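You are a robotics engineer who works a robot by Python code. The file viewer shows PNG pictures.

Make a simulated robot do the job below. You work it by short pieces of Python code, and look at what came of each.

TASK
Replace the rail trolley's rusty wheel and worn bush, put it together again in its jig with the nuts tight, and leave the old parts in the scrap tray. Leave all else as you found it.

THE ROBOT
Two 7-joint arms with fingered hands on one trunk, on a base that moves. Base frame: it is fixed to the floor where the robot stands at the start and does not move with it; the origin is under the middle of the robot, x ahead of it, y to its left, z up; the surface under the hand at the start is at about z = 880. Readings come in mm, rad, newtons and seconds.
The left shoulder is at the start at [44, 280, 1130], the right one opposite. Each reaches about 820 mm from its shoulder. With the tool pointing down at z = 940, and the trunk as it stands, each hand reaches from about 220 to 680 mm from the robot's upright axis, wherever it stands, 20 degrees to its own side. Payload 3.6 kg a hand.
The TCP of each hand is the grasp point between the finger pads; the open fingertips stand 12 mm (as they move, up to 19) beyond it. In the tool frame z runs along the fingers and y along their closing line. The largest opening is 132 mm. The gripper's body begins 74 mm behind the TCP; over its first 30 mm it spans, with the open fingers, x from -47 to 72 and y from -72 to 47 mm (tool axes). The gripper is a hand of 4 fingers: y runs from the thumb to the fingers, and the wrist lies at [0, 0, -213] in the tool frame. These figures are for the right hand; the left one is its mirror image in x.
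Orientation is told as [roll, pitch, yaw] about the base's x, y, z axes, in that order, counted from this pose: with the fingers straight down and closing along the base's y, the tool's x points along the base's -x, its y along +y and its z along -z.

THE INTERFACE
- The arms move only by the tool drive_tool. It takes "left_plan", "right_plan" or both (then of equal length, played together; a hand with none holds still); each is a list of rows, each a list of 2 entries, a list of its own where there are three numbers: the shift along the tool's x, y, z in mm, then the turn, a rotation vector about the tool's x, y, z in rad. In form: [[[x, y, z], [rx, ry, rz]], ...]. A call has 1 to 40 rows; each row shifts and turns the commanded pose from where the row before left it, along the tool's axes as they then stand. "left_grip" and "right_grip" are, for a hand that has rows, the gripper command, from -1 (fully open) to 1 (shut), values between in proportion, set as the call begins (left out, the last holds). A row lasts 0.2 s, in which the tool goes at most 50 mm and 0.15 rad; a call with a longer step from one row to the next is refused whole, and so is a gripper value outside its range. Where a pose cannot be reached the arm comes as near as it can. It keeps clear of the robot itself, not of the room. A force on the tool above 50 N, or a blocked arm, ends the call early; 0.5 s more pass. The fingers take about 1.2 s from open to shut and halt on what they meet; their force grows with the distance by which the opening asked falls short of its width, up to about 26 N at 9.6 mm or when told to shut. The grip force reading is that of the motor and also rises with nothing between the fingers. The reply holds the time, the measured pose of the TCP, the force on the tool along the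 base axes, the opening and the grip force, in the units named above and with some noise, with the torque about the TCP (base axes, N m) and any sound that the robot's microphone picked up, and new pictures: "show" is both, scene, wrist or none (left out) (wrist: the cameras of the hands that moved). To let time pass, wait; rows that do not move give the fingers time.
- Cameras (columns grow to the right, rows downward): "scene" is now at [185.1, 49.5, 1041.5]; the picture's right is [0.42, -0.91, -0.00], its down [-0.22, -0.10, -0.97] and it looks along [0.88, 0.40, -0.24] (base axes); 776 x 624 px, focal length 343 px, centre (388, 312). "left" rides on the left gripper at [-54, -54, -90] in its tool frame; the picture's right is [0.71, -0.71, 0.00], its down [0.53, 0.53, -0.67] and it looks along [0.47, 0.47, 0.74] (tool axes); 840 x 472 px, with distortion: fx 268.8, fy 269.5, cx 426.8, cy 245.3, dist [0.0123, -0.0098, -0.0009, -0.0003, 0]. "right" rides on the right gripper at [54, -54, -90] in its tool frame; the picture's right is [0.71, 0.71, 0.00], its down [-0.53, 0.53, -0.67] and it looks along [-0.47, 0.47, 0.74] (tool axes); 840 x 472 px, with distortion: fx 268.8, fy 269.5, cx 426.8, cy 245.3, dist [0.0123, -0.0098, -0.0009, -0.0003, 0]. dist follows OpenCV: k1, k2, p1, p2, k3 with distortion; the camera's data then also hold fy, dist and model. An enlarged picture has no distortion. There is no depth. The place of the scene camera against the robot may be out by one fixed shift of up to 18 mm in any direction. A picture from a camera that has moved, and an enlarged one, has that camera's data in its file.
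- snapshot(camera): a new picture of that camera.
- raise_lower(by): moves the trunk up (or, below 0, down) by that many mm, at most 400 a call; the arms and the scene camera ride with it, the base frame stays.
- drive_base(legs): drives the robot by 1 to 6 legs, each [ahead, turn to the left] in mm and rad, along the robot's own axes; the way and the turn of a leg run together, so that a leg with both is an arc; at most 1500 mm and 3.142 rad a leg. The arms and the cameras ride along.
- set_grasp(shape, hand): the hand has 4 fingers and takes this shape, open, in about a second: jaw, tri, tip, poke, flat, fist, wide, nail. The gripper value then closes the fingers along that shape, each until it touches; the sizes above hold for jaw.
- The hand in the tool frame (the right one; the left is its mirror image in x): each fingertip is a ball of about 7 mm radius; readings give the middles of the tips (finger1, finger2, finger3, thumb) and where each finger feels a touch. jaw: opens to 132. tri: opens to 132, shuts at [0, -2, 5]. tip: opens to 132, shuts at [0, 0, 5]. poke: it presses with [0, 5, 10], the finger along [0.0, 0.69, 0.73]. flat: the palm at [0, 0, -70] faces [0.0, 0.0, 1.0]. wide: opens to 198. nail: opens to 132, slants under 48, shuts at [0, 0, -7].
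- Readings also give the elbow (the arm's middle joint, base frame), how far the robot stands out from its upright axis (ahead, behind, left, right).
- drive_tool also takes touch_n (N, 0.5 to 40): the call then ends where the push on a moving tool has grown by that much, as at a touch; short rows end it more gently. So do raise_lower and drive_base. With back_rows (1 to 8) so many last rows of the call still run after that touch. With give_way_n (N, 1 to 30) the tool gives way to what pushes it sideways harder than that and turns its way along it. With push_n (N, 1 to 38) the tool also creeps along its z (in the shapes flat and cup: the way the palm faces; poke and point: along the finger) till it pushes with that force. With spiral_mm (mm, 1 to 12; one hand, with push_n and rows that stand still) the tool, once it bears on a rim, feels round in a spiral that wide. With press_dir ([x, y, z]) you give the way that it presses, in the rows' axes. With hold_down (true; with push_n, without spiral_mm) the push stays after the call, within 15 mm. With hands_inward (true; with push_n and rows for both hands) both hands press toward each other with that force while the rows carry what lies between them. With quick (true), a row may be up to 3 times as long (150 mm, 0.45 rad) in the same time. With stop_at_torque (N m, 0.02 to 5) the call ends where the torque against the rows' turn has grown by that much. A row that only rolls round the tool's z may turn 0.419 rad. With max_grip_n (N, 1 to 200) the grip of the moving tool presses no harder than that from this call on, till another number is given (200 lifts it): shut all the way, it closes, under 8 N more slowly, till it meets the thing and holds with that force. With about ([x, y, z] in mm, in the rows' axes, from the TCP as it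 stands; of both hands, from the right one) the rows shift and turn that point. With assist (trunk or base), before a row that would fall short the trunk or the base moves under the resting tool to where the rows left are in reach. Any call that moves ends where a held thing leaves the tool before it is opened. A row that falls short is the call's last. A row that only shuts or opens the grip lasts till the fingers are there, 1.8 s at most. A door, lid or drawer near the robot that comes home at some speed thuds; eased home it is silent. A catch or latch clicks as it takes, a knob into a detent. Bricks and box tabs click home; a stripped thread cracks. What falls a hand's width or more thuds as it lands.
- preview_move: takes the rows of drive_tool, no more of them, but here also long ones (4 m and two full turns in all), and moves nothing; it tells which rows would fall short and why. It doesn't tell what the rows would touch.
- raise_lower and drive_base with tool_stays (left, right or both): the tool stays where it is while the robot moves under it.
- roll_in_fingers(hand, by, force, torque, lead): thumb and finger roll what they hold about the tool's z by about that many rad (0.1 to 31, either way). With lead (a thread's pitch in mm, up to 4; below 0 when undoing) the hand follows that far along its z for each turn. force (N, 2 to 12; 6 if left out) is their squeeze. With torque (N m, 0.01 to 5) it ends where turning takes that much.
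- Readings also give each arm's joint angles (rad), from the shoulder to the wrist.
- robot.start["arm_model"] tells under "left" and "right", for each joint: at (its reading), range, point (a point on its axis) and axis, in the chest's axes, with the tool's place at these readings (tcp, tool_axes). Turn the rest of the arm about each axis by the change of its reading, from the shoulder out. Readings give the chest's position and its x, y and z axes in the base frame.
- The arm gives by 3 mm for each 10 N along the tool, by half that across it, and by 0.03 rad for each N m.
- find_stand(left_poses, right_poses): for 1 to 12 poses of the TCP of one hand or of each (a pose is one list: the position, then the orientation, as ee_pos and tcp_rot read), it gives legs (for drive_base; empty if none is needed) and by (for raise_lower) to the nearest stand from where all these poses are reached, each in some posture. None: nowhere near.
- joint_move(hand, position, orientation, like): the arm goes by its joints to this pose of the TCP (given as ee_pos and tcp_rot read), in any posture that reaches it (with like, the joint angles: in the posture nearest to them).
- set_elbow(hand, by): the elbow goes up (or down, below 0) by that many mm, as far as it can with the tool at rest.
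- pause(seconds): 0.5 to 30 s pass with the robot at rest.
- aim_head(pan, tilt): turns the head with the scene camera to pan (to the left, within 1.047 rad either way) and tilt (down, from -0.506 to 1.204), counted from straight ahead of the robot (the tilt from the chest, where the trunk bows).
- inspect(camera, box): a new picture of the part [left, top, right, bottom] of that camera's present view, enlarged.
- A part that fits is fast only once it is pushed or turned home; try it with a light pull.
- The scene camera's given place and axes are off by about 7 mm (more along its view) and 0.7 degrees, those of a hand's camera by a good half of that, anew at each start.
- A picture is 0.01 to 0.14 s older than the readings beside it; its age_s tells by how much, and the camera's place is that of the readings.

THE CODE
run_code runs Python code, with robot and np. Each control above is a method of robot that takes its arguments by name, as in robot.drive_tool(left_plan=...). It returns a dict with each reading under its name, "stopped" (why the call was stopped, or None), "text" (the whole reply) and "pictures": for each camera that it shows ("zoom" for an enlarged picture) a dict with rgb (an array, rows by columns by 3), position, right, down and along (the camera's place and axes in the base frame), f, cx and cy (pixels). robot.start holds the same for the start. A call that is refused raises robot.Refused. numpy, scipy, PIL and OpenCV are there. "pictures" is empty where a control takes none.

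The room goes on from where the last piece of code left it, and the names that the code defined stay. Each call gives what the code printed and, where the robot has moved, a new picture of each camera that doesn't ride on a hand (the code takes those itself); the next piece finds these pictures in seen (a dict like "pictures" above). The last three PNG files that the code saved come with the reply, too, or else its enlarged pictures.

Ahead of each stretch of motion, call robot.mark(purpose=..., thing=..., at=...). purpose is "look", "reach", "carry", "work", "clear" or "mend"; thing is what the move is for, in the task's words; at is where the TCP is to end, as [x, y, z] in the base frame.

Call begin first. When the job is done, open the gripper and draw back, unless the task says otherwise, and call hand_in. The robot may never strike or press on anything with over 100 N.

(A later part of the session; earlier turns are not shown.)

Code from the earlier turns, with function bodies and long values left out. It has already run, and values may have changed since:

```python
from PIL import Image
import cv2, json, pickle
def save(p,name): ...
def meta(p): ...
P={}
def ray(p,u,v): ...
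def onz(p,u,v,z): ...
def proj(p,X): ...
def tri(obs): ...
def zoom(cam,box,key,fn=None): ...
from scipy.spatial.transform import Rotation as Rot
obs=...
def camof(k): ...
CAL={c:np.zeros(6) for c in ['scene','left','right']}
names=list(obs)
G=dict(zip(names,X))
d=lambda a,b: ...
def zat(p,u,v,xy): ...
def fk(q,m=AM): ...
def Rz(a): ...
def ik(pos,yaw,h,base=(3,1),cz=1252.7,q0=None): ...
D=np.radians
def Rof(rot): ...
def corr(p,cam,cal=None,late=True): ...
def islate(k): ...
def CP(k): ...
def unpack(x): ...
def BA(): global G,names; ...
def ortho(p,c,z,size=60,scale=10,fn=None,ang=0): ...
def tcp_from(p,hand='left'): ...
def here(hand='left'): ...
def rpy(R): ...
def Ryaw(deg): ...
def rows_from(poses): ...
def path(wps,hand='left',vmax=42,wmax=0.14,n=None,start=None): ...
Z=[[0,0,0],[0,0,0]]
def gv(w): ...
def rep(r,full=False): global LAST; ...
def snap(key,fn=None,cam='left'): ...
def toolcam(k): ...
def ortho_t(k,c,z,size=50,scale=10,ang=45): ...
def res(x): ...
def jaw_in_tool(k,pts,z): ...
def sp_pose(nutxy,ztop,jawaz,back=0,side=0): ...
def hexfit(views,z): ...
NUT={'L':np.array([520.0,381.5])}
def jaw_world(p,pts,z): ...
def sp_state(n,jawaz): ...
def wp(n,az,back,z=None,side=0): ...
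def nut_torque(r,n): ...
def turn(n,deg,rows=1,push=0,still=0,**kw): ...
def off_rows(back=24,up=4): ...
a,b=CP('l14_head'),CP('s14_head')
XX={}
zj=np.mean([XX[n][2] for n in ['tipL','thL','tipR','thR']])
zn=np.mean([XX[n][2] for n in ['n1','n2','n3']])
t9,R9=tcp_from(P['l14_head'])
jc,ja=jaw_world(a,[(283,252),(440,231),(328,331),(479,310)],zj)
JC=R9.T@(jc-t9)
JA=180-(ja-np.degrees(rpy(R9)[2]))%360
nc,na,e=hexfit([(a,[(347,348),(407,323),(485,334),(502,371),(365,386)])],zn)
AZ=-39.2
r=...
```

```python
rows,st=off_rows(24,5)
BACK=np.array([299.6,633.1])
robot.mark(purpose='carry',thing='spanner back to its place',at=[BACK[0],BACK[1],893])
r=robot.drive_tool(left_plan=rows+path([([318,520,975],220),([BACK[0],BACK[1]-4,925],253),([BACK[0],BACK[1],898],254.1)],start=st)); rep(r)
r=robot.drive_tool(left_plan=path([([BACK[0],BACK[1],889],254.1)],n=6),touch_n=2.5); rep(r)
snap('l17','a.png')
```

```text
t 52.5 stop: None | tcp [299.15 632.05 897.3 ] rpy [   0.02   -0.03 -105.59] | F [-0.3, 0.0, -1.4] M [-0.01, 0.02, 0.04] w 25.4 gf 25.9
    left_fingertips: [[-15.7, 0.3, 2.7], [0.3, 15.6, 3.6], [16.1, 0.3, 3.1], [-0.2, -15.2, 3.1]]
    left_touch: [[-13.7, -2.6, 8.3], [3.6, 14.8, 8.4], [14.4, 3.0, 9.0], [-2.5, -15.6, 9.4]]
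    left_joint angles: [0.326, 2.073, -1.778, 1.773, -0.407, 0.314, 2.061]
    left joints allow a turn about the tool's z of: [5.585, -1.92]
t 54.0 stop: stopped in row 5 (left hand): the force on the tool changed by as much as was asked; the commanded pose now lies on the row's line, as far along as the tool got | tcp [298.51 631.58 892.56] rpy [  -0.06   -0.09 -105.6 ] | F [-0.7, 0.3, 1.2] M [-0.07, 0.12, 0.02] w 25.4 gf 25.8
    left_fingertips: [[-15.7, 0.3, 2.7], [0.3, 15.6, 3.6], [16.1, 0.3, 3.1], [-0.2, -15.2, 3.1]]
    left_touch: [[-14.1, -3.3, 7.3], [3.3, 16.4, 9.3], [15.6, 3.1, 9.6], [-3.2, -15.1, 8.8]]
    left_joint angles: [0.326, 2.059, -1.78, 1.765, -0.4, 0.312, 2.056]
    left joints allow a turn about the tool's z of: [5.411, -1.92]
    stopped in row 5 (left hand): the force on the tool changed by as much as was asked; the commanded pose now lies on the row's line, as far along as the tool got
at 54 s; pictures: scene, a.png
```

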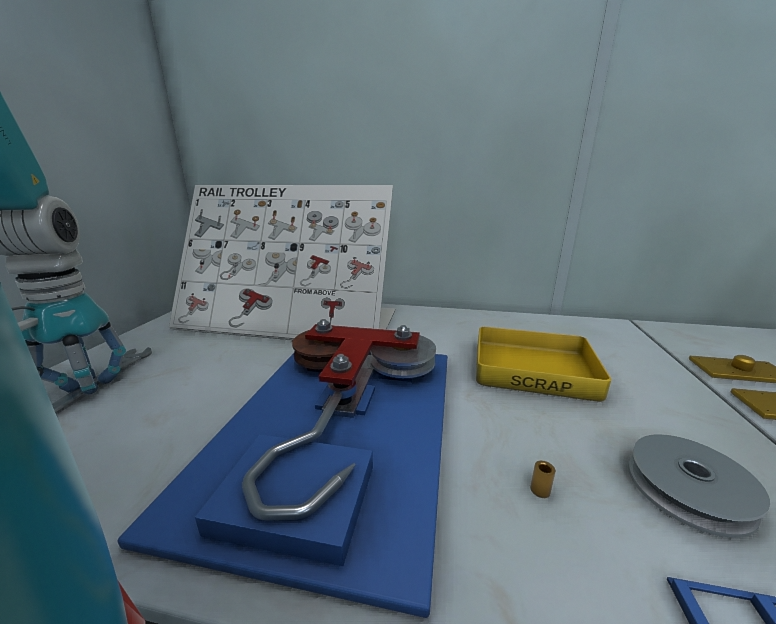

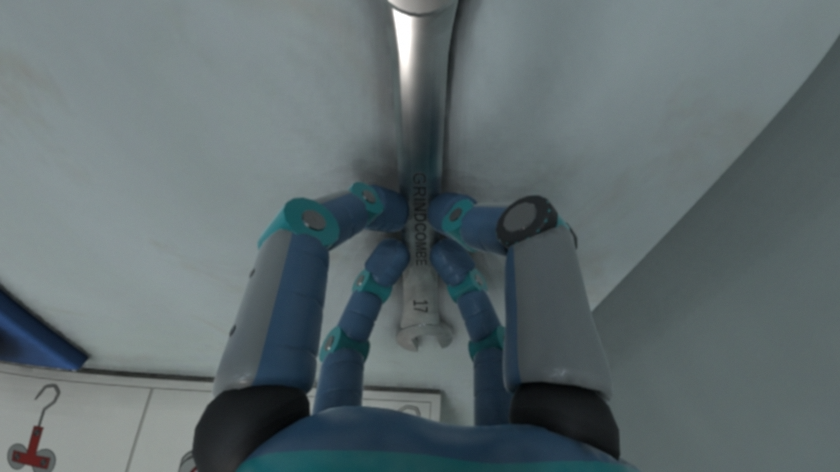

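```python
SP_PUT=here()
robot.mark(purpose='clear',thing='spanner',at=[299,632,930])
r=robot.drive_tool(left_plan=[Z],left_grip=gv(46)); rep(r)
snap('l18')
r=robot.drive_tool(left_plan=path([([302,625,925],252),([345,560,985],205)],vmax=35)); rep(r)
NY=67
robot.mark(purpose='reach',thing='left nut',at=[520,381,990])
r=robot.set_grasp(shape='tip',hand='left'); rep(r)
t,R=here(); 
pl=path([([440,450,1005],130),([NUT['L'][0],NUT['L'][1],992],NY)]); print(len(pl))
r=robot.drive_tool(left_plan=pl,left_grip=gv(30)); rep(r)
snap('l19','a.png')
zoom('left',[350,130,490,260],'l19_z','b.png')
zoom('scene',[270,265,380,353],'s19_z','c.png')
```

```text
t 55.4 stop: None | tcp [296.9  631.04 891.93] rpy [   0.02    0.01 -105.65] | F [-0.1, 0.3, -0.1] M [-0.03, -0.01, -0.05] w 43.6 gf 0.0
    left_mean force: [0.08, -0.2, 0.92]
    left_fingertips: [[-25.3, -0.4, 5.1], [0.0, 25.5, 3.4], [25.3, 0.4, 3.2], [-0.9, -26.9, 4.2]]
    left_joint angles: [0.33, 2.059, -1.789, 1.768, -0.391, 0.305, 2.044]
    left joints allow a turn about the tool's z of: [5.411, -1.92]
t 57.6 stop: None | tcp [346.99 561.91 985.95] rpy [   0.01   -0.07 -155.41] | F [-1.0, 0.3, 0.4] M [0.02, -0.03, 0.0] w 46.3 gf 0.0
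    left_fingertips: [[-29.2, -0.1, 4.1], [-0.4, 30.0, 4.8], [29.8, 0.0, 5.3], [0.3, -29.5, 5.5]]
    left_joint angles: [0.311, 2.327, -1.447, 2.032, -0.869, 0.503, 1.798]
    left joints allow a turn about the tool's z of: [5.061, -2.443]
t 58.5 stop: None | tcp [347.05 561.87 986.05] rpy [  -0.     -0.05 -155.31] | F [0.2, 0.0, -1.0] M [-0.01, 0.0, 0.01] w 126.3 gf 0.1
    left_fingertips: [[-91.7, -0.3, -5.2], [-0.2, 71.6, 5.8], [94.3, 0.2, -7.2], [0.8, -71.8, 6.7]]
    left_joint angles: [0.309, 2.327, -1.447, 2.032, -0.869, 0.503, 1.799]
20
t 63.0 stop: None | tcp [520.42 379.93 993.47] rpy [ 0.16  0.03 67.33] | F [-0.4, 0.3, -0.2] M [-0.01, 0.01, 0.02] w 30.9 gf 0.0
    left_fingertips: [[-92.8, 0.1, -6.6], [-0.1, 21.4, 4.8], [93.3, 0.3, -6.2], [-0.3, -22.0, 4.6]]
    left_joint angles: [0.515, 1.747, -0.815, 1.878, -1.477, 1.215, 0.3]
    left joints allow a turn about the tool's z of: [3.316, -2.618]
at 63 s; pictures: scene, a.png, b.png, c.png
```

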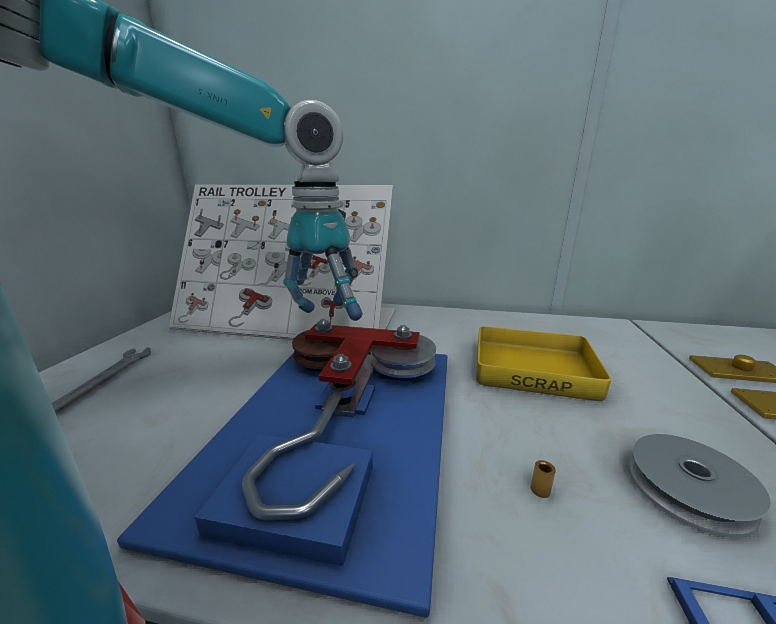

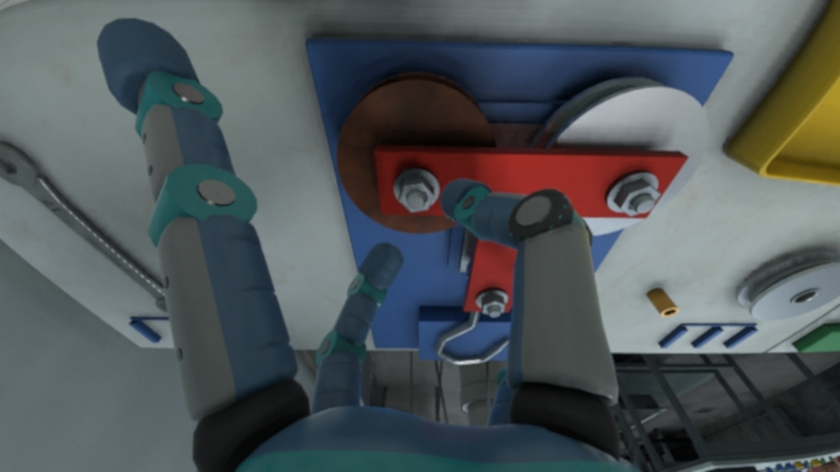

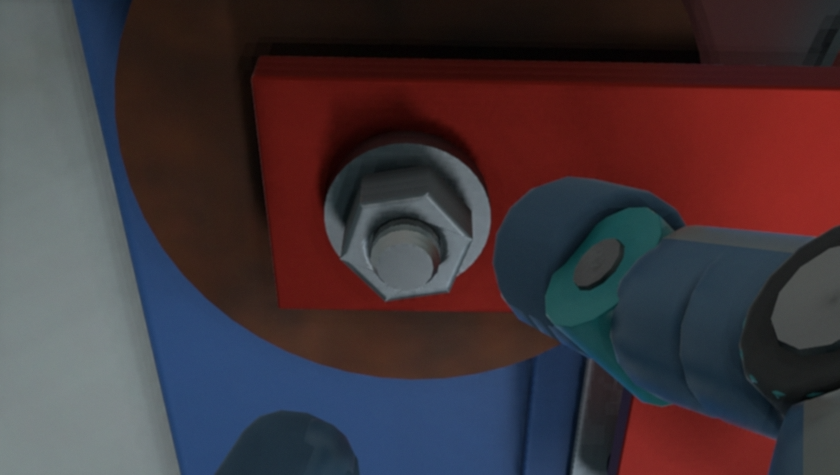

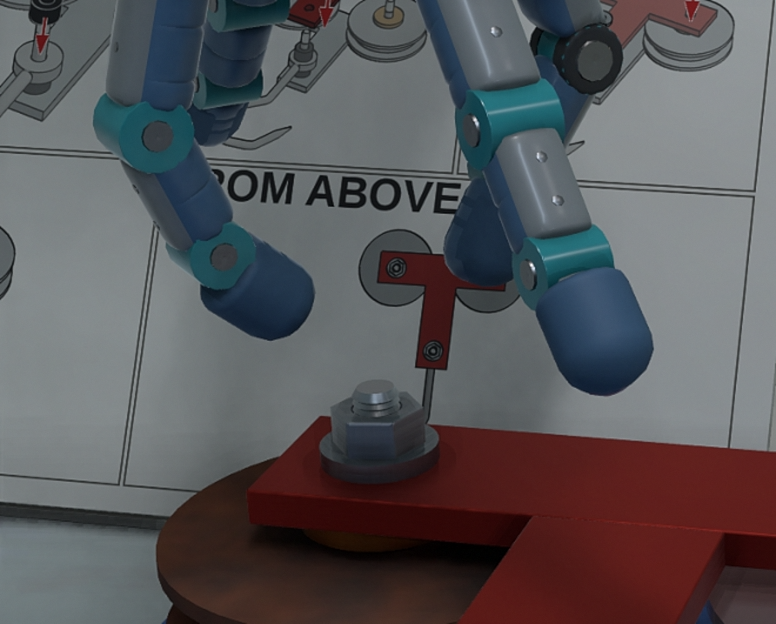

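```python
zoom('left',[590,140,710,230],'l19_R','a.png')
zoom('left',[440,275,545,335],'l19_C','b.png')
zoom('left',[630,270,840,350],'l19_new','c.png')
```

```text
at 63 s; pictures: a.png, b.png, c.png
```

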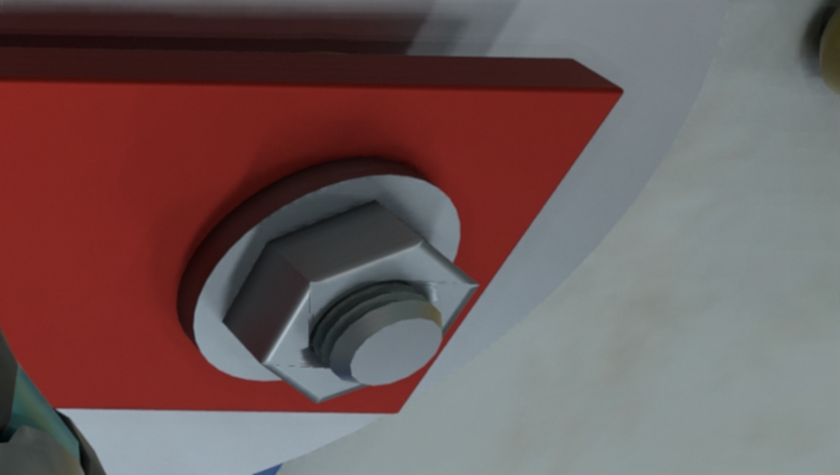

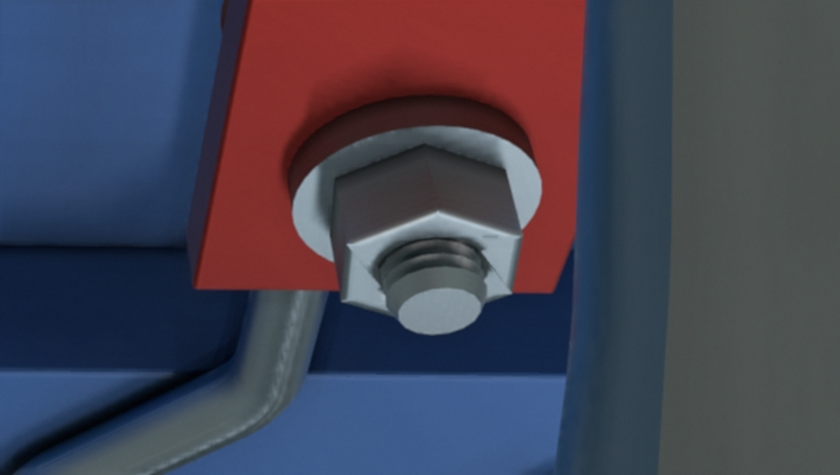

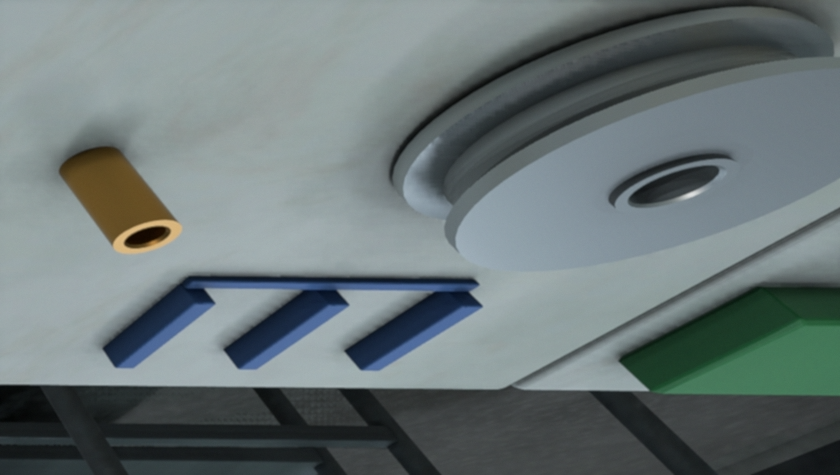

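```python
new={'L':[('l19_z',402,259),('s19_z',376,386),('l9_head',434,418),('s9_head',494,146),('l8_head',470,392),('s8_head',519,211)],
'R':[('l19_R',396,352)],'C':[('l19_C',439,311),('l14_head',425,402),('s14_head',504,167)],
'pBL':[('l19_z',252,76),('s19_z',321,416),('l8_z',623,173)],'pFL':[('l19_z',279,309),('s19_z',249,487),('s8_head',285,403)],
'pBR':[('l19_R',623,91)],'pFR':[('l19_R',399,413)],'pSL':[('l19_C',195,289),('s14_head',265,395)],'pSR':[('l19_C',554,293),('s14_head',631,433)],
'pIL':[('l8_z',291,310),('s8_z',633,399),('s19_z',531,516)],'pIR':[('s19_z',724,534)],
'bush':[('l19_new',147,237)],'wheel':[('l19_new',675,184)],'jBR':[('l19',733,53)]}
for n in new: obs[n]=obs[n]+new[n]
obs['pBL']=[o for o in obs['pBL'] if o[0]!='r1_tr']; obs['pFR']=[o for o in obs['pFR'] if o[0]!='r1_tr']
sol=BA()
print(d('L','R'),d('L','C'),d('R','C'),d('pBL','pBR'),d('pBR','pFR'),d('pSL','pSR'),d('pSL','pIL'))
J=sol.jac; cov=np.linalg.inv(J.T@J); print('sd left',np.sqrt(np.diag(cov))[6:12]*[1,1,1,57,57,57]); i=24+3*names.index('L'); print('sd L',np.sqrt(np.diag(cov))[i:i+3])
```

```text
rms 0.9137285811731853
scene [-4.89  5.73 -7.97] [0.17 0.44 0.14]
left [ 2.63 -1.01  1.37] [-0.22  0.26  0.04]
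right [-1.06  4.13 -1.09] [ 0.02 -0.04  0.29]
shift [10.22  1.06  6.71] []
s2 [ 0.07  0.33 -0.24] []
pBL [529.28 408.59 948.06] [('l19_z', [3.2, 3.2]), ('l8_z', [6.5, -10.2])]
pFL [492.57 394.55 947.64] [('l2_tr', [2.7, -0.5])]
pBR [588.41 257.32 947.74] []
pFR [551.89 243.08 947.83] []
pIL [514.75 338.5  947.28] [('l8_z', [-0.8, 5.5])]
pIR [528.82 300.42 947.69] []
pSL [420.33 300.17 947.64] []
pSR [434.92 263.55 947.77] []
L [519.19 382.43 963.51] []
R [562.25 269.87 964.05] [('l2_tr', [3.1, -1.1])]
C [447.39 289.71 963.93] [('rz0', [0.9, 3.5]), ('l14_head', [1.4, 5.2])]
ring [221.02 591.53 891.48] [('s1_sp', [0.7, 5.3]), ('lz0', [-3.5, -0.9])]
bush [458.22  57.66 910.86] []
wheel [533.6  -61.49 909.43] []
rk1 [223.61 478.8  882.59] [('lz0', [-2.8, 0.2])]
jFR [308.71 102.31 891.25] []
jFL [217.76 333.25 890.86] [('s1', [-0.1, -2.1])]
jBR [640.52 232.32 892.11] [('s1_tr', [-2.2, 3.4])]
tc [ 55.83 665.26 879.7 ] []
s7 [350.86 668.15 887.51] []
jtL [385.38 700.36 886.78] []
jtR [398.41 687.5  886.97] []
thR [384.64 675.26 885.99] [('l4_head', [-4.1, 1.0])]
thL [372.33 686.83 886.88] []
120.5 117.3 116.6 162.4 39.2 39.4 101.9
sd left [0.18 0.28 0.48 0.03 0.04 0.06]
sd L [0.21 0.17 0.4 ]
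at 63 s; pictures: none, as the robot has not moved
```

```python
obs['pBL']=[o for o in obs['pBL'] if o[0]!='l8_z']
import io,contextlib
with contextlib.redirect_stdout(io.StringIO()): sol=BA()
print(CAL['left'],G['L'],G['C'],G['R'],G['pIL'])
NUT={n:G[n][:2].copy() for n in 'LCR'}
def goto(pos,yaw,tol=0.6,tries=1,**kw):
    r=robot.drive_tool(left_plan=path([(pos,yaw)],vmax=kw.pop('vmax',20)),**kw); return r
robot.mark(purpose='reach',thing='left nut',at=[NUT['L'][0],NUT['L'][1],963.5])
r=goto([*NUT['L'],963.5],NY,vmax=12); rep(r)
zoom('left',[350,170,490,290],'l20_z','a.png')
zoom('scene',[293,300,353,348],'s20_z','b.png')
```

```text
[ 2.34 -1.2   1.46 -0.    0.    0.  ] [518.94 382.37 963.38] [447.   289.7  963.82] [561.97 269.75 963.89] [514.46 338.35 947.04]
t 64.5 stop: None | tcp [518.82 383.26 961.95] rpy [-0.16 -0.1  67.06] | F [-0.2, -0.5, 0.8] M [-0.01, 0.02, -0.01] w 30.9 gf 0.1
    left_fingertips: [[-92.8, 0.1, -6.6], [-0.1, 21.4, 4.8], [93.3, 0.3, -6.2], [-0.3, -22.0, 4.6]]
    left_joint angles: [0.546, 1.723, -0.927, 1.868, -1.518, 1.134, 0.305]
    left joints allow a turn about the tool's z of: [3.316, -2.618]
at 65 s; pictures: scene, a.png, b.png
```

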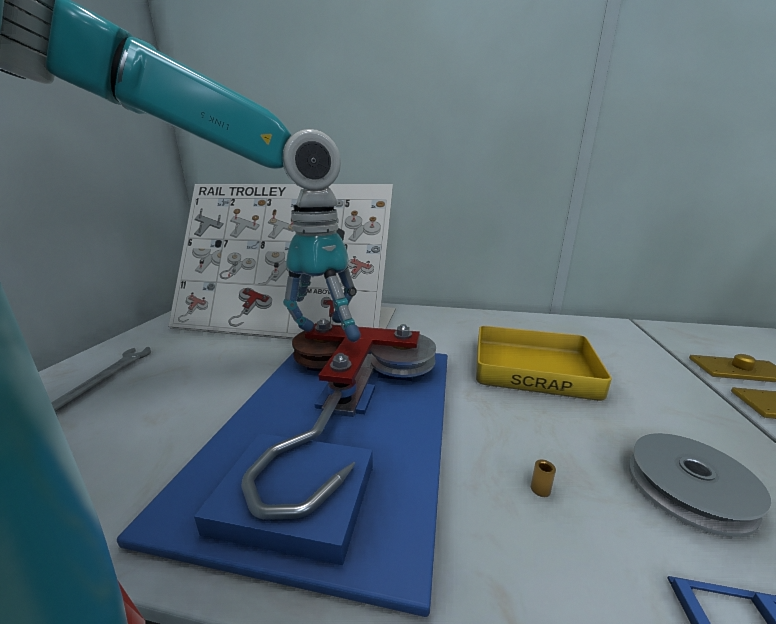

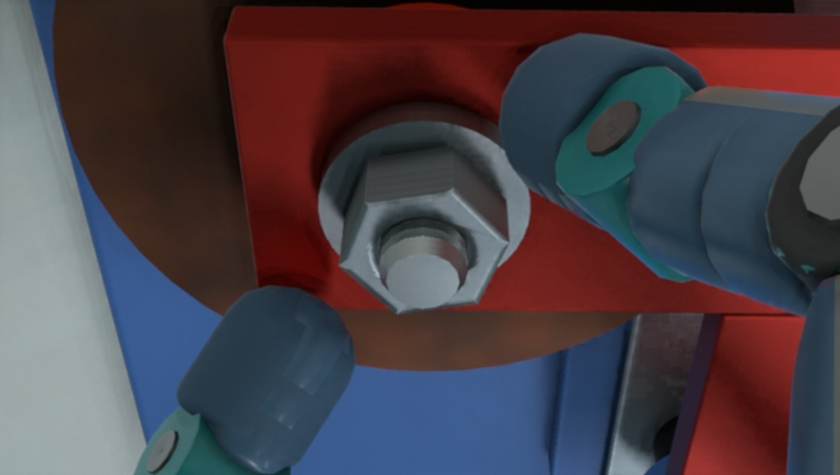

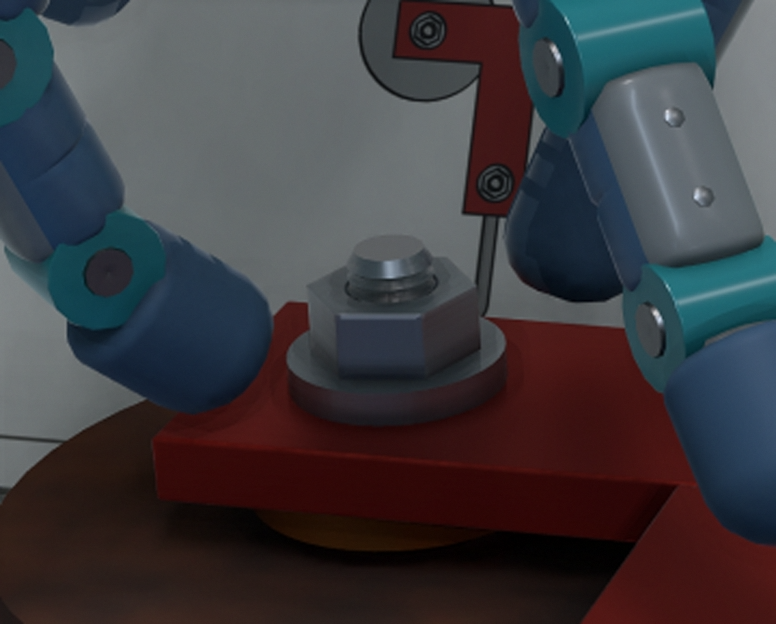

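```python
a,b=CP('l20_z'),CP('s20_z'); t,R=tcp_from(P['l20_z'])
X,e=tri([(a,422,282),(b,389,248)]); print(X,e,R.T@(X-t))
print(proj(a,t+R@[0,21.4,4.8]),proj(a,t+R@[-0.3,-22,4.6]),proj(b,t+R@[0,21.4,4.8]),proj(b,t+R@[-0.3,-22,4.6]))
im=np.asarray(P['l20_z']['rgb']).copy(); im2=np.asarray(P['s20_z']['rgb']).copy()
def ball(im,p,c,rad=7,col=(255,255,0)):
    v=c-p['position']; v/=np.linalg.norm(v); e1=np.cross(v,[0,0,1]); e1/=np.linalg.norm(e1); e2=np.cross(v,e1)
    pts=proj(p,[c+rad*(np.cos(k)*e1+np.sin(k)*e2) for k in np.linspace(0,2*np.pi,40)])
    cv2.polylines(im,[np.round(pts).astype(np.int32)],True,col,1)
for tip in ([0,21.7,5],[0,-21.7,5]):
    ball(im,a,t+R@tip); ball(im2,b,t+R@tip)
Image.fromarray(im).save('a.png'); Image.fromarray(im2).save('b.png')
```

```text
[519.2  382.83 963.51] [0.3, 0.3] [ 0.25 -0.52 -1.56]
[298.55 341.02] [568.02 126.63] [209.64 342.39] [555.8  253.21]
at 65 s; pictures: a.png, b.png
```

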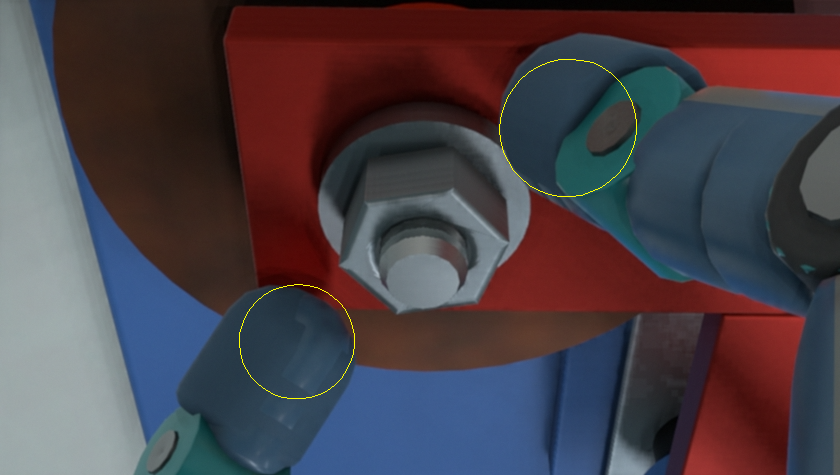

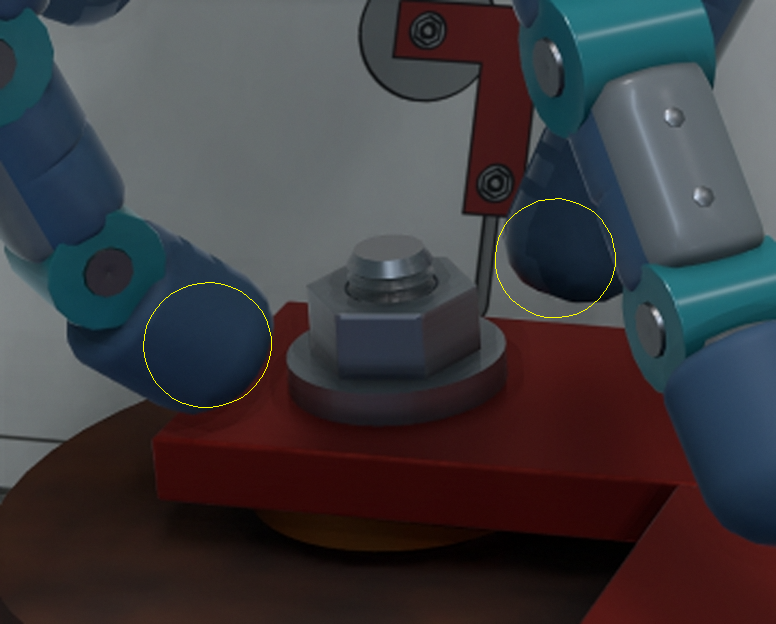

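```python
robot.mark(purpose='work',thing='unscrew the left nut',at=[519.2,382.6,977])
r=robot.drive_tool(left_plan=[[[0.1,-0.3,-1.2],[0,0,0]]]); rep(r)
r=robot.roll_in_fingers(hand='left',by=-12.6,lead=-1.5); rep(r)
zoom('left',[350,170,490,290],'l21_z','a.png')
zoom('scene',[293,300,353,348],'s21_z','b.png')
```

```text
t 65.0 stop: None | tcp [518.88 383.28 962.3 ] rpy [-0.2  -0.12 67.06] | F [-0.2, 0.0, 0.0] M [0.01, 0.01, -0.01] w 30.9 gf 0.0
    left_fingertips: [[-92.8, 0.1, -6.6], [-0.1, 21.4, 4.8], [90.5, 0.0, -4.4], [-0.3, -22.0, 4.6]]
    left_joint angles: [0.546, 1.723, -0.927, 1.869, -1.518, 1.134, 0.305]
    left joints allow a turn about the tool's z of: [3.316, -2.618]
t 120.0 stop: the grip shut on nothing | tcp [518.89 383.82 972.38] rpy [-0.98  0.2  17.56] | F [-1.2, -0.6, 0.0] M [-0.01, -0.01, -0.01] w 3.2 gf 8.5
    left_mean force: [-0.1, 0.83, 1.38]
    left_fingertips: [[-78.7, -0.4, 2.4], [-0.1, 9.0, 5.8], [77.2, -0.1, 2.9], [-0.1, -7.9, 4.9]]
    left_touch: [-, [1.2, 7.6, 14.1], -, [-1.2, -9.0, 12.3]]
    left_joint angles: [0.33, 1.698, -0.648, 1.861, -1.52, 1.199, -0.578]
    fingers rolled: -11.694
    strokes: 5
    stopped: the grip shut on nothing
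at 120 s; pictures: scene, a.png, b.png
```

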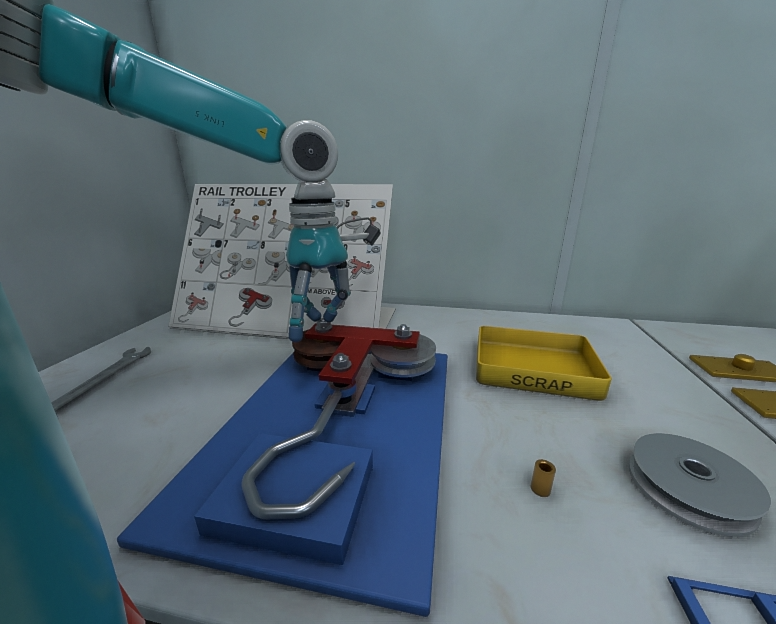

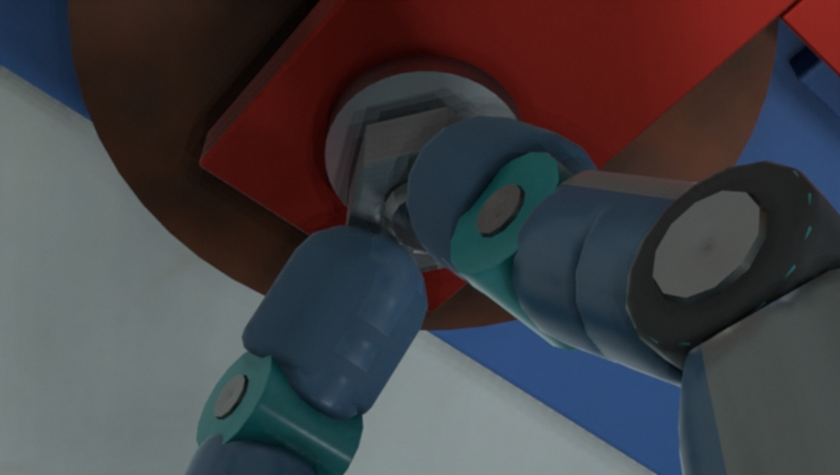

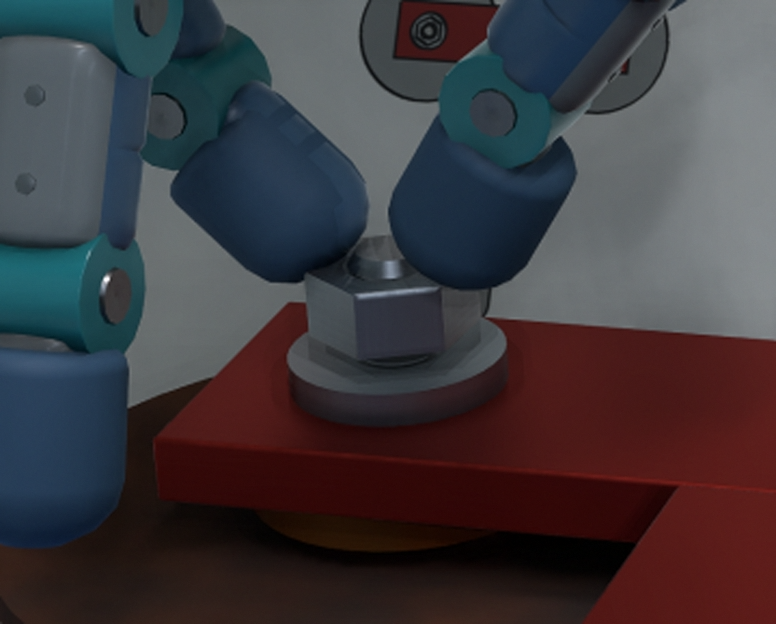

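```python
NUT['L']=np.array([519.2,382.6])
robot.mark(purpose='mend',thing='grip the left nut anew',at=[519.2,382.6,964.5])
r=robot.set_grasp(shape='jaw',hand='left'); rep(r)
def spin_rows(deg,shift=(0,0,0),wmax=0.40):
    """turn about the vertical by deg (anticlockwise from above), with a base-frame shift spread over it"""
    t,R=here(); a=D(deg); N=max(2,int(np.ceil(abs(a)/wmax+1.0)))
    w=np.ones(N); w[0]=w[-1]=0.5; w/=w.sum(); rows=[]
    for k in w:
        rows.append([(R.T@np.array(shift,float)*k).tolist(),[0,0,-a*float(k)]]); R=R@Rz(-a*k)
    return rows
def yaw_now(near):
    y=np.degrees(rpy(here()[1])[2]); return y+360*np.round((near-y)/360)
t,R=here()
rows=spin_rows(-100-yaw_now(0),np.r_[NUT['L'],964.5]-t)
# level the hand in the first row
lv=Rot.from_matrix(R.T@Ryaw(yaw_now(0))).as_rotvec(); 
try:
    r=robot.drive_tool(left_plan=[[[0,0,0],lv.tolist()]]+rows,left_grip=gv(30)); rep(r)
except robot.Refused as e: print('refused',e)
zoom('left',[350,170,490,290],'l22_z','a.png')
zoom('scene',[293,300,353,348],'s22_z','b.png')
```

```text
t 120.9 stop: None | tcp [518.99 384.33 972.58] rpy [-0.94  0.16 17.61] | F [-0.3, 0.1, -0.1] M [-0.01, 0.02, 0.0] w 122.9 gf 0.1
    left_fingertips: [[-72.3, 0.0, 5.4], [0.1, 68.4, 7.1], [72.8, -0.2, 5.7], [0.2, -67.9, 7.6]]
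    left_joint angles: [0.33, 1.7, -0.646, 1.859, -1.518, 1.199, -0.578]
t 123.2 stop: None | tcp [519.7  382.2  964.97] rpy [   0.41    0.3  -100.05] | F [-0.5, 0.5, -0.7] M [0.01, -0.02, 0.01] w 29.5 gf 0.1
    left_fingertips: [[-14.9, -0.4, 2.8], [0.1, 16.1, 3.0], [16.0, 0.1, 2.8], [0.0, -19.8, 3.8]]
    left_touch: [[-9.5, -1.3, 3.4], -, [10.4, 0.2, 3.6], -]
    left_joint angles: [0.328, 1.669, -0.646, 1.864, -1.569, 1.215, -2.601]
    left joints allow a turn about the tool's z of: [0.349, -5.585]
at 123 s; pictures: scene, a.png, b.png
```

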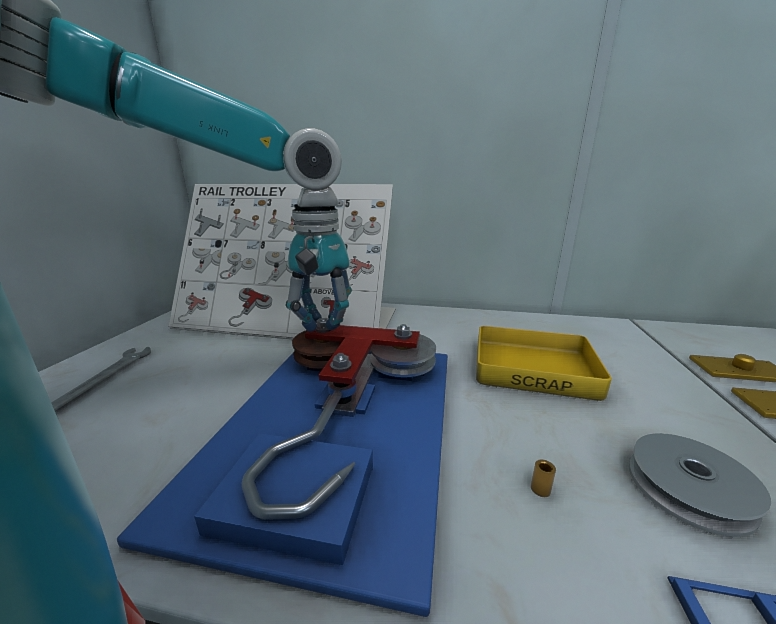

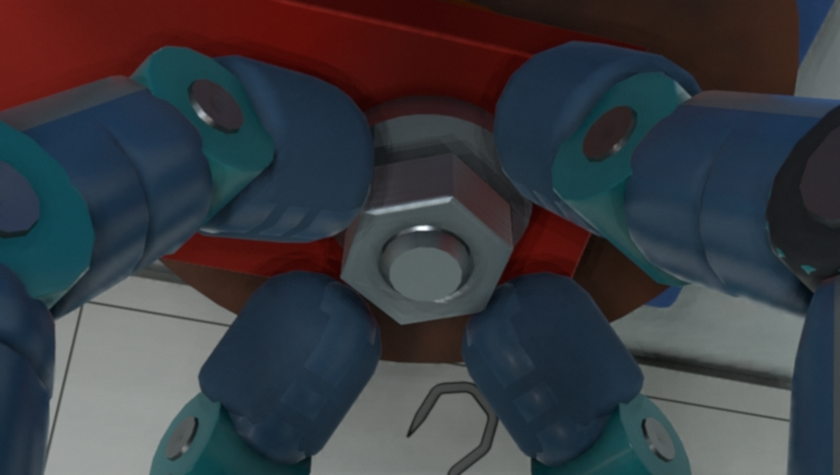

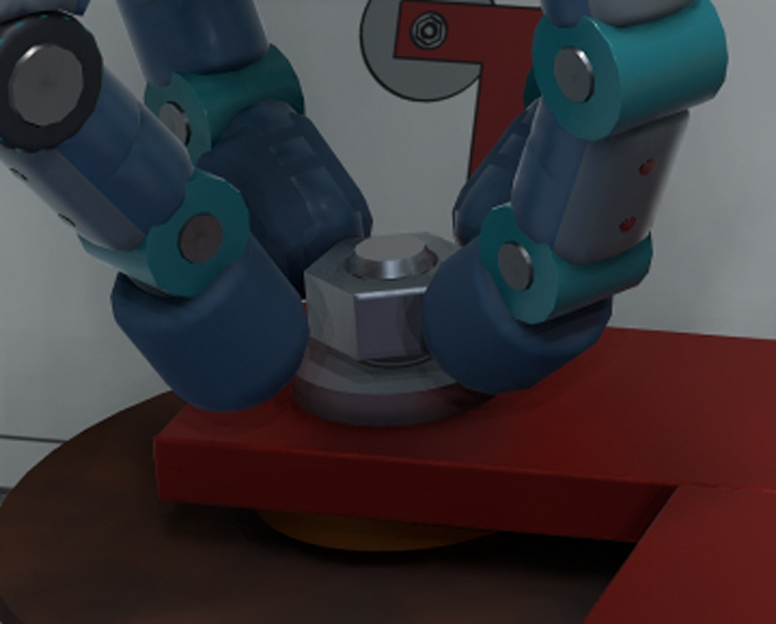

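```python
for i in range(3):
    r=robot.pause(seconds=0.5); print(r['time_s'],r['left_grip_width'],r['left_fingertips'],r.get('left_touch'))
print(here()[0])
```

```text
123.8 29.7 [[-21.5, 0.1, 4.9], [0.0, 20.6, 6.5], [22.1, 0.5, 5.3], [0.5, -21.9, 4.9]] None
124.3 29.8 [[-21.5, 0.1, 4.9], [0.0, 20.6, 6.5], [22.1, 0.5, 5.3], [0.5, -21.9, 4.9]] None
124.8 29.8 [[-21.5, 0.1, 4.9], [0.0, 20.6, 6.5], [22.1, 0.5, 5.3], [0.5, -21.9, 4.9]] None
[519.32 382.06 964.46]
at 125 s; pictures: scene
```

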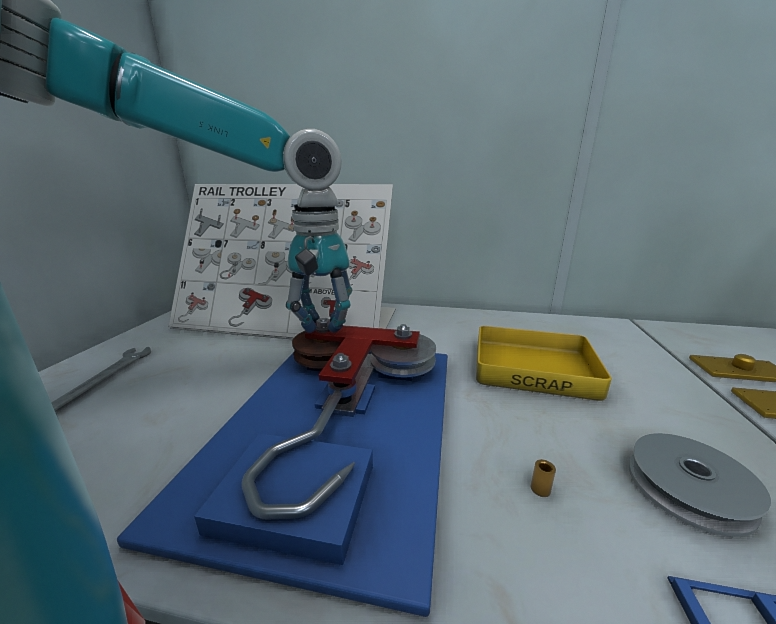

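```python
def brief(r,tag=''):
    t,R=here(); print(tag,'t',r['time_s'],t,np.degrees(rpy(R)).round(1),'F',r.get('left_mean force') or r['left_force'],'Mz',r['left_moment'][2],'w',r['left_grip_width'],'gf',r['left_finger_force'],r['stopped'] or '',[l for l in r['text'].split('\n') if 'sound' in l or 'heard' in l or 'microphone' in l] or '')
robot.mark(purpose='work',thing='unscrew the left nut',at=[519.2,382.6,975])
r=robot.drive_tool(left_plan=[Z],left_grip=1,max_grip_n=12); brief(r,'grip'); print(r['left_fingertips'],r.get('left_touch'))
r=robot.drive_tool(left_plan=spin_rows(300,(0,0,1.25)),stop_at_torque=0.6); brief(r,'turn'); print(r['left_fingertips'],r.get('left_touch'))
zoom('left',[350,170,490,290],'l23_z','a.png')
zoom('scene',[293,300,353,348],'s23_z','b.png')
```

```text
grip t 126.3 [519.31 380.72 962.12] [   0.1    0.3 -100.2] F [0.16, 0.42, 0.25] Mz 0.0 w 12.7 gf 8.4  
[[-12.8, 0.1, 4.8], [0.0, 12.7, 5.1], [14.0, 0.1, 5.5], [0.7, -12.7, 5.5]] [[-8.7, -1.3, 4.6], [0.0, 8.6, 5.0], [9.6, -0.1, 3.6], [0.3, -9.0, 4.5]]
turn t 129.8 [519.38 380.91 963.92] [   0.1    0.2 -160. ] F [-2.9, 2.0, -0.5] Mz 0.0 w 12.7 gf 12.2  
[[-11.7, -0.1, 4.5], [0.0, 12.7, 5.1], [14.0, 0.1, 5.5], [0.1, -13.0, 5.9]] [[-9.1, -0.6, 3.7], [1.3, 8.2, 4.4], [10.6, 0.5, 4.9], [-0.4, -8.8, 5.8]]
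at 130 s; pictures: scene, a.png, b.png
```

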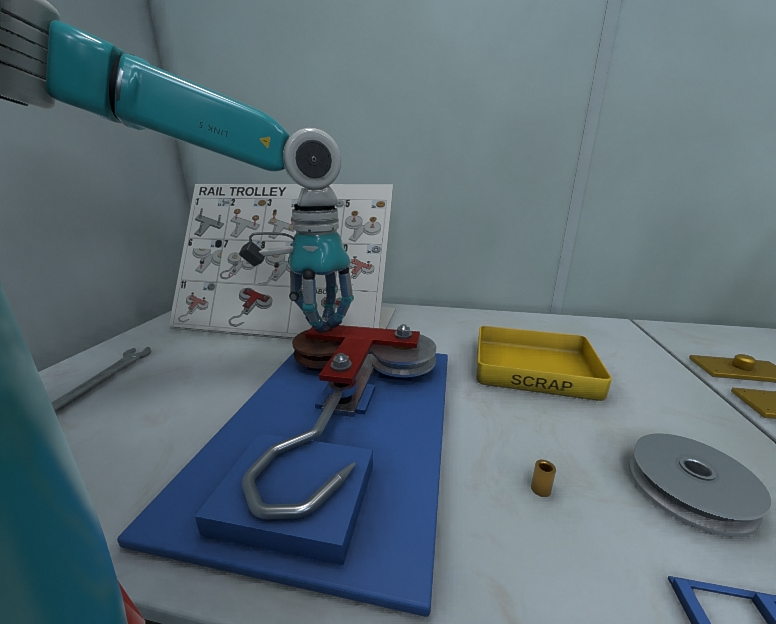

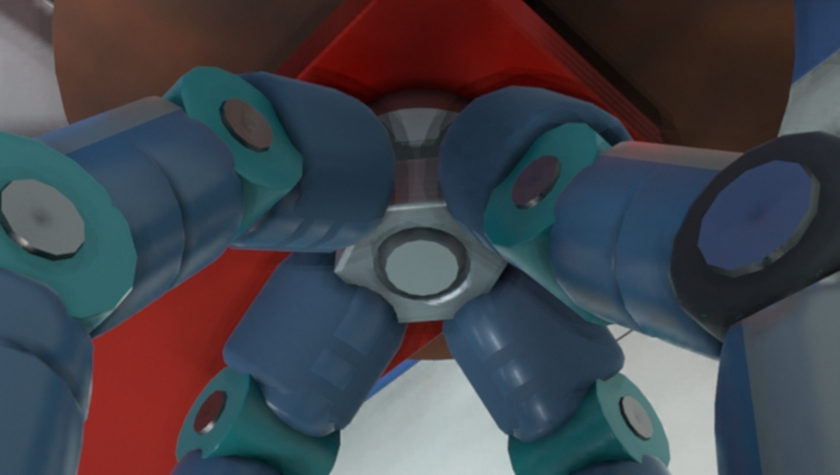

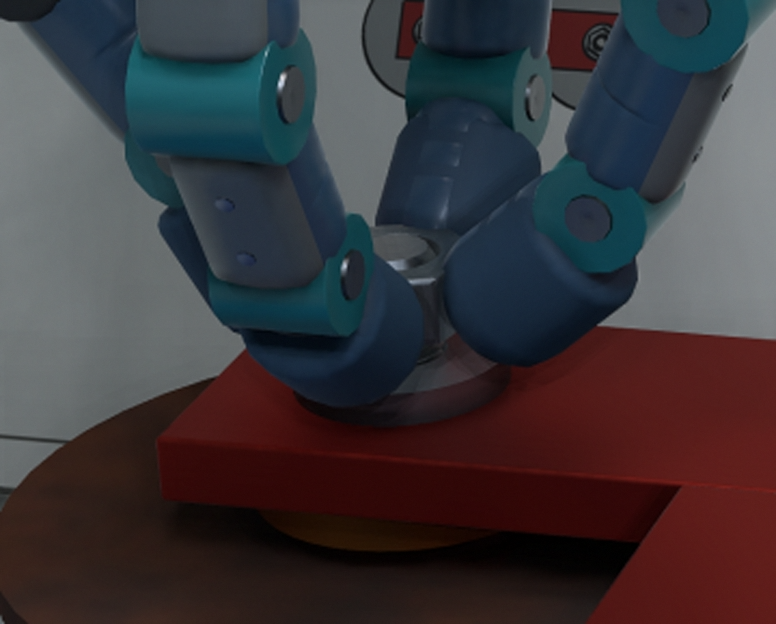

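```python
def rewind(n,z,to=-100,near=200,gain=0.7,w=29):
    t,R=here(); sh=(np.r_[NUT[n],z]-t)*gain
    return robot.drive_tool(left_plan=[Z]+spin_rows(to-yaw_now(near),sh),left_grip=gv(w))
def stroke(deg,dz,grip=12,**kw):
    return robot.drive_tool(left_plan=[Z]+spin_rows(deg,(0,0,dz)),left_grip=1,max_grip_n=grip,**kw)
NUT['L']=np.array([519.1,381.4]); rise=3.95
for i in range(4):
    r=rewind('L',950.6+rise+5+5); brief(r,'back')
    r=stroke(300,1.25,stop_at_torque=0.6); rise+=1.25; brief(r,'turn')
    if r['stopped']: break
zoom('left',[350,170,490,290],'l24_z','a.png')
zoom('scene',[293,295,353,343],'s24_z','b.png')
```

```text
back t 134.4 [518.58 381.48 964.83] [   0.3   -0.1 -100.5] F [0.4, 0.2, 0.4] Mz 0.02 w 29.1 gf 0.1  
turn t 138.5 [519.98 380.84 966.3 ] [  -0.1    0.1 -160.3] F [-2.3, 0.7, 0.3] Mz -0.04 w 14.3 gf 8.2  
back t 142.8 [520.12 383.27 966.23] [   0.4   -0.  -100. ] F [0.4, -0.2, -0.7] Mz -0.01 w 28.3 gf 0.1  
turn t 146.9 [518.61 381.98 967.57] [  -0.2    0.3 -160. ] F [0.2, -0.3, 0.0] Mz 0.01 w 13.9 gf 8.4  
back t 151.4 [519.08 382.04 967.54] [   0.2   -0.1 -100.3] F [-0.6, 0.6, -0.6] Mz -0.03 w 27.2 gf 0.1  
turn t 155.5 [519.71 381.98 969.62] [  -0.1    0.1 -160.1] F [-1.3, 0.6, 0.1] Mz -0.03 w 13.0 gf 8.6  
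back t 160.0 [520.36 381.48 967.2 ] [   0.4    0.1 -100.2] F [-0.3, -1.2, 0.2] Mz 0.0 w 29.9 gf 0.0  
turn t 164.1 [518.67 381.77 968.92] [   0.     0.4 -159.9] F [0.4, -0.8, 0.4] Mz -0.01 w 14.7 gf 9.1
at 164 s; pictures: scene, a.png, b.png
```

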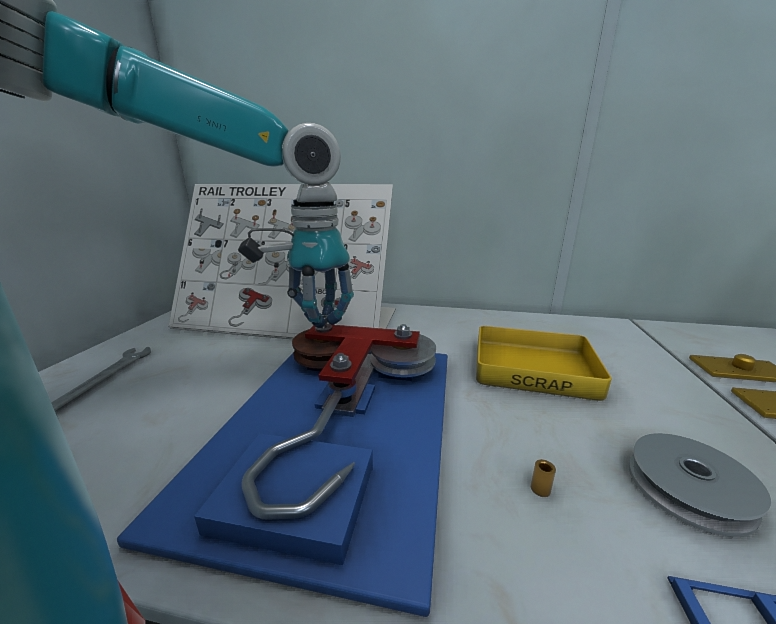

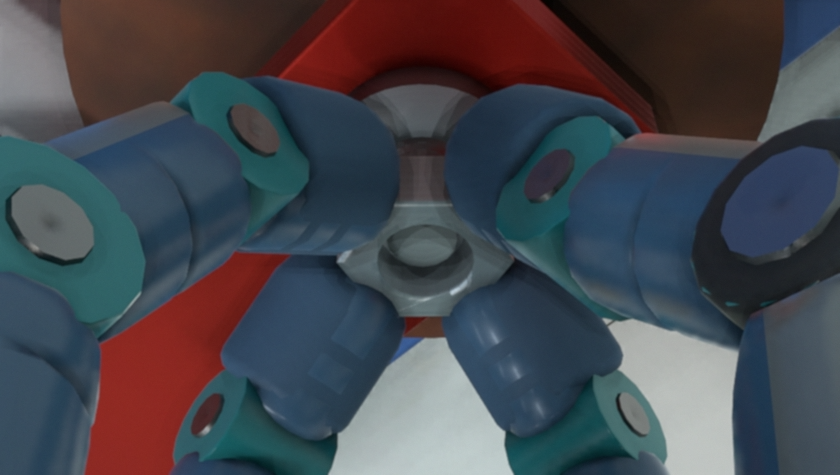

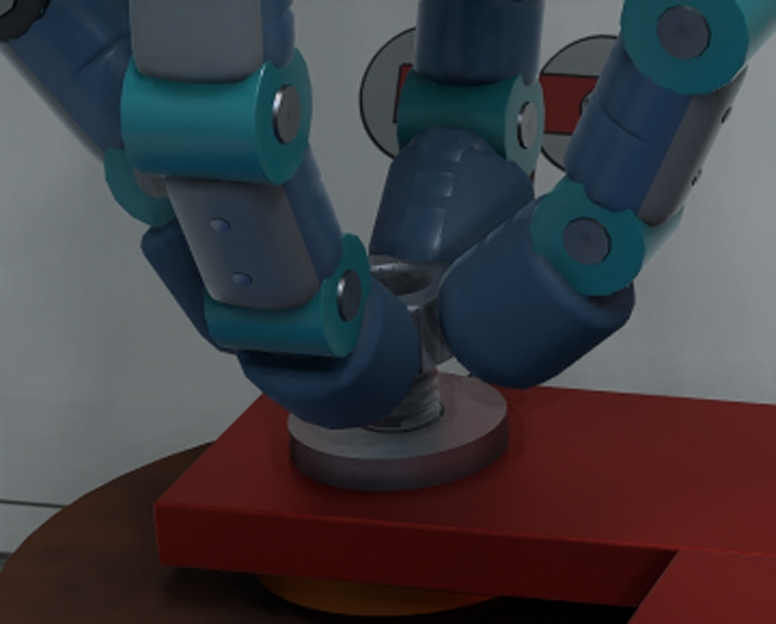

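```python
def pull(mm=6,f=3):
    z0=here()[0][2]
    r=robot.drive_tool(left_plan=[[[0,0,-mm/4],[0,0,0]]]*4+[Z],touch_n=f); brief(r,'pull')
    return r,(r['stopped'] is None)
for i in range(4):
    r,free=pull()
    if free: break
    r=rewind('L',950.6+rise+6.2+5); brief(r,'back')
    r=stroke(300,1.25,stop_at_torque=0.6); rise+=1.25; brief(r,'turn')
print(rise,free)
zoom('left',[350,170,490,290],'l25_z','a.png')
zoom('scene',[293,290,353,338],'s25_z','b.png')
```

```text
pull t 165.6 [518.84 381.83 975.44] [   0.1    0.5 -160.1] F [0.4, -0.1, 0.2] Mz 0.0 w 14.9 gf 8.8  
8.95 True
at 166 s; pictures: scene, a.png, b.png
```

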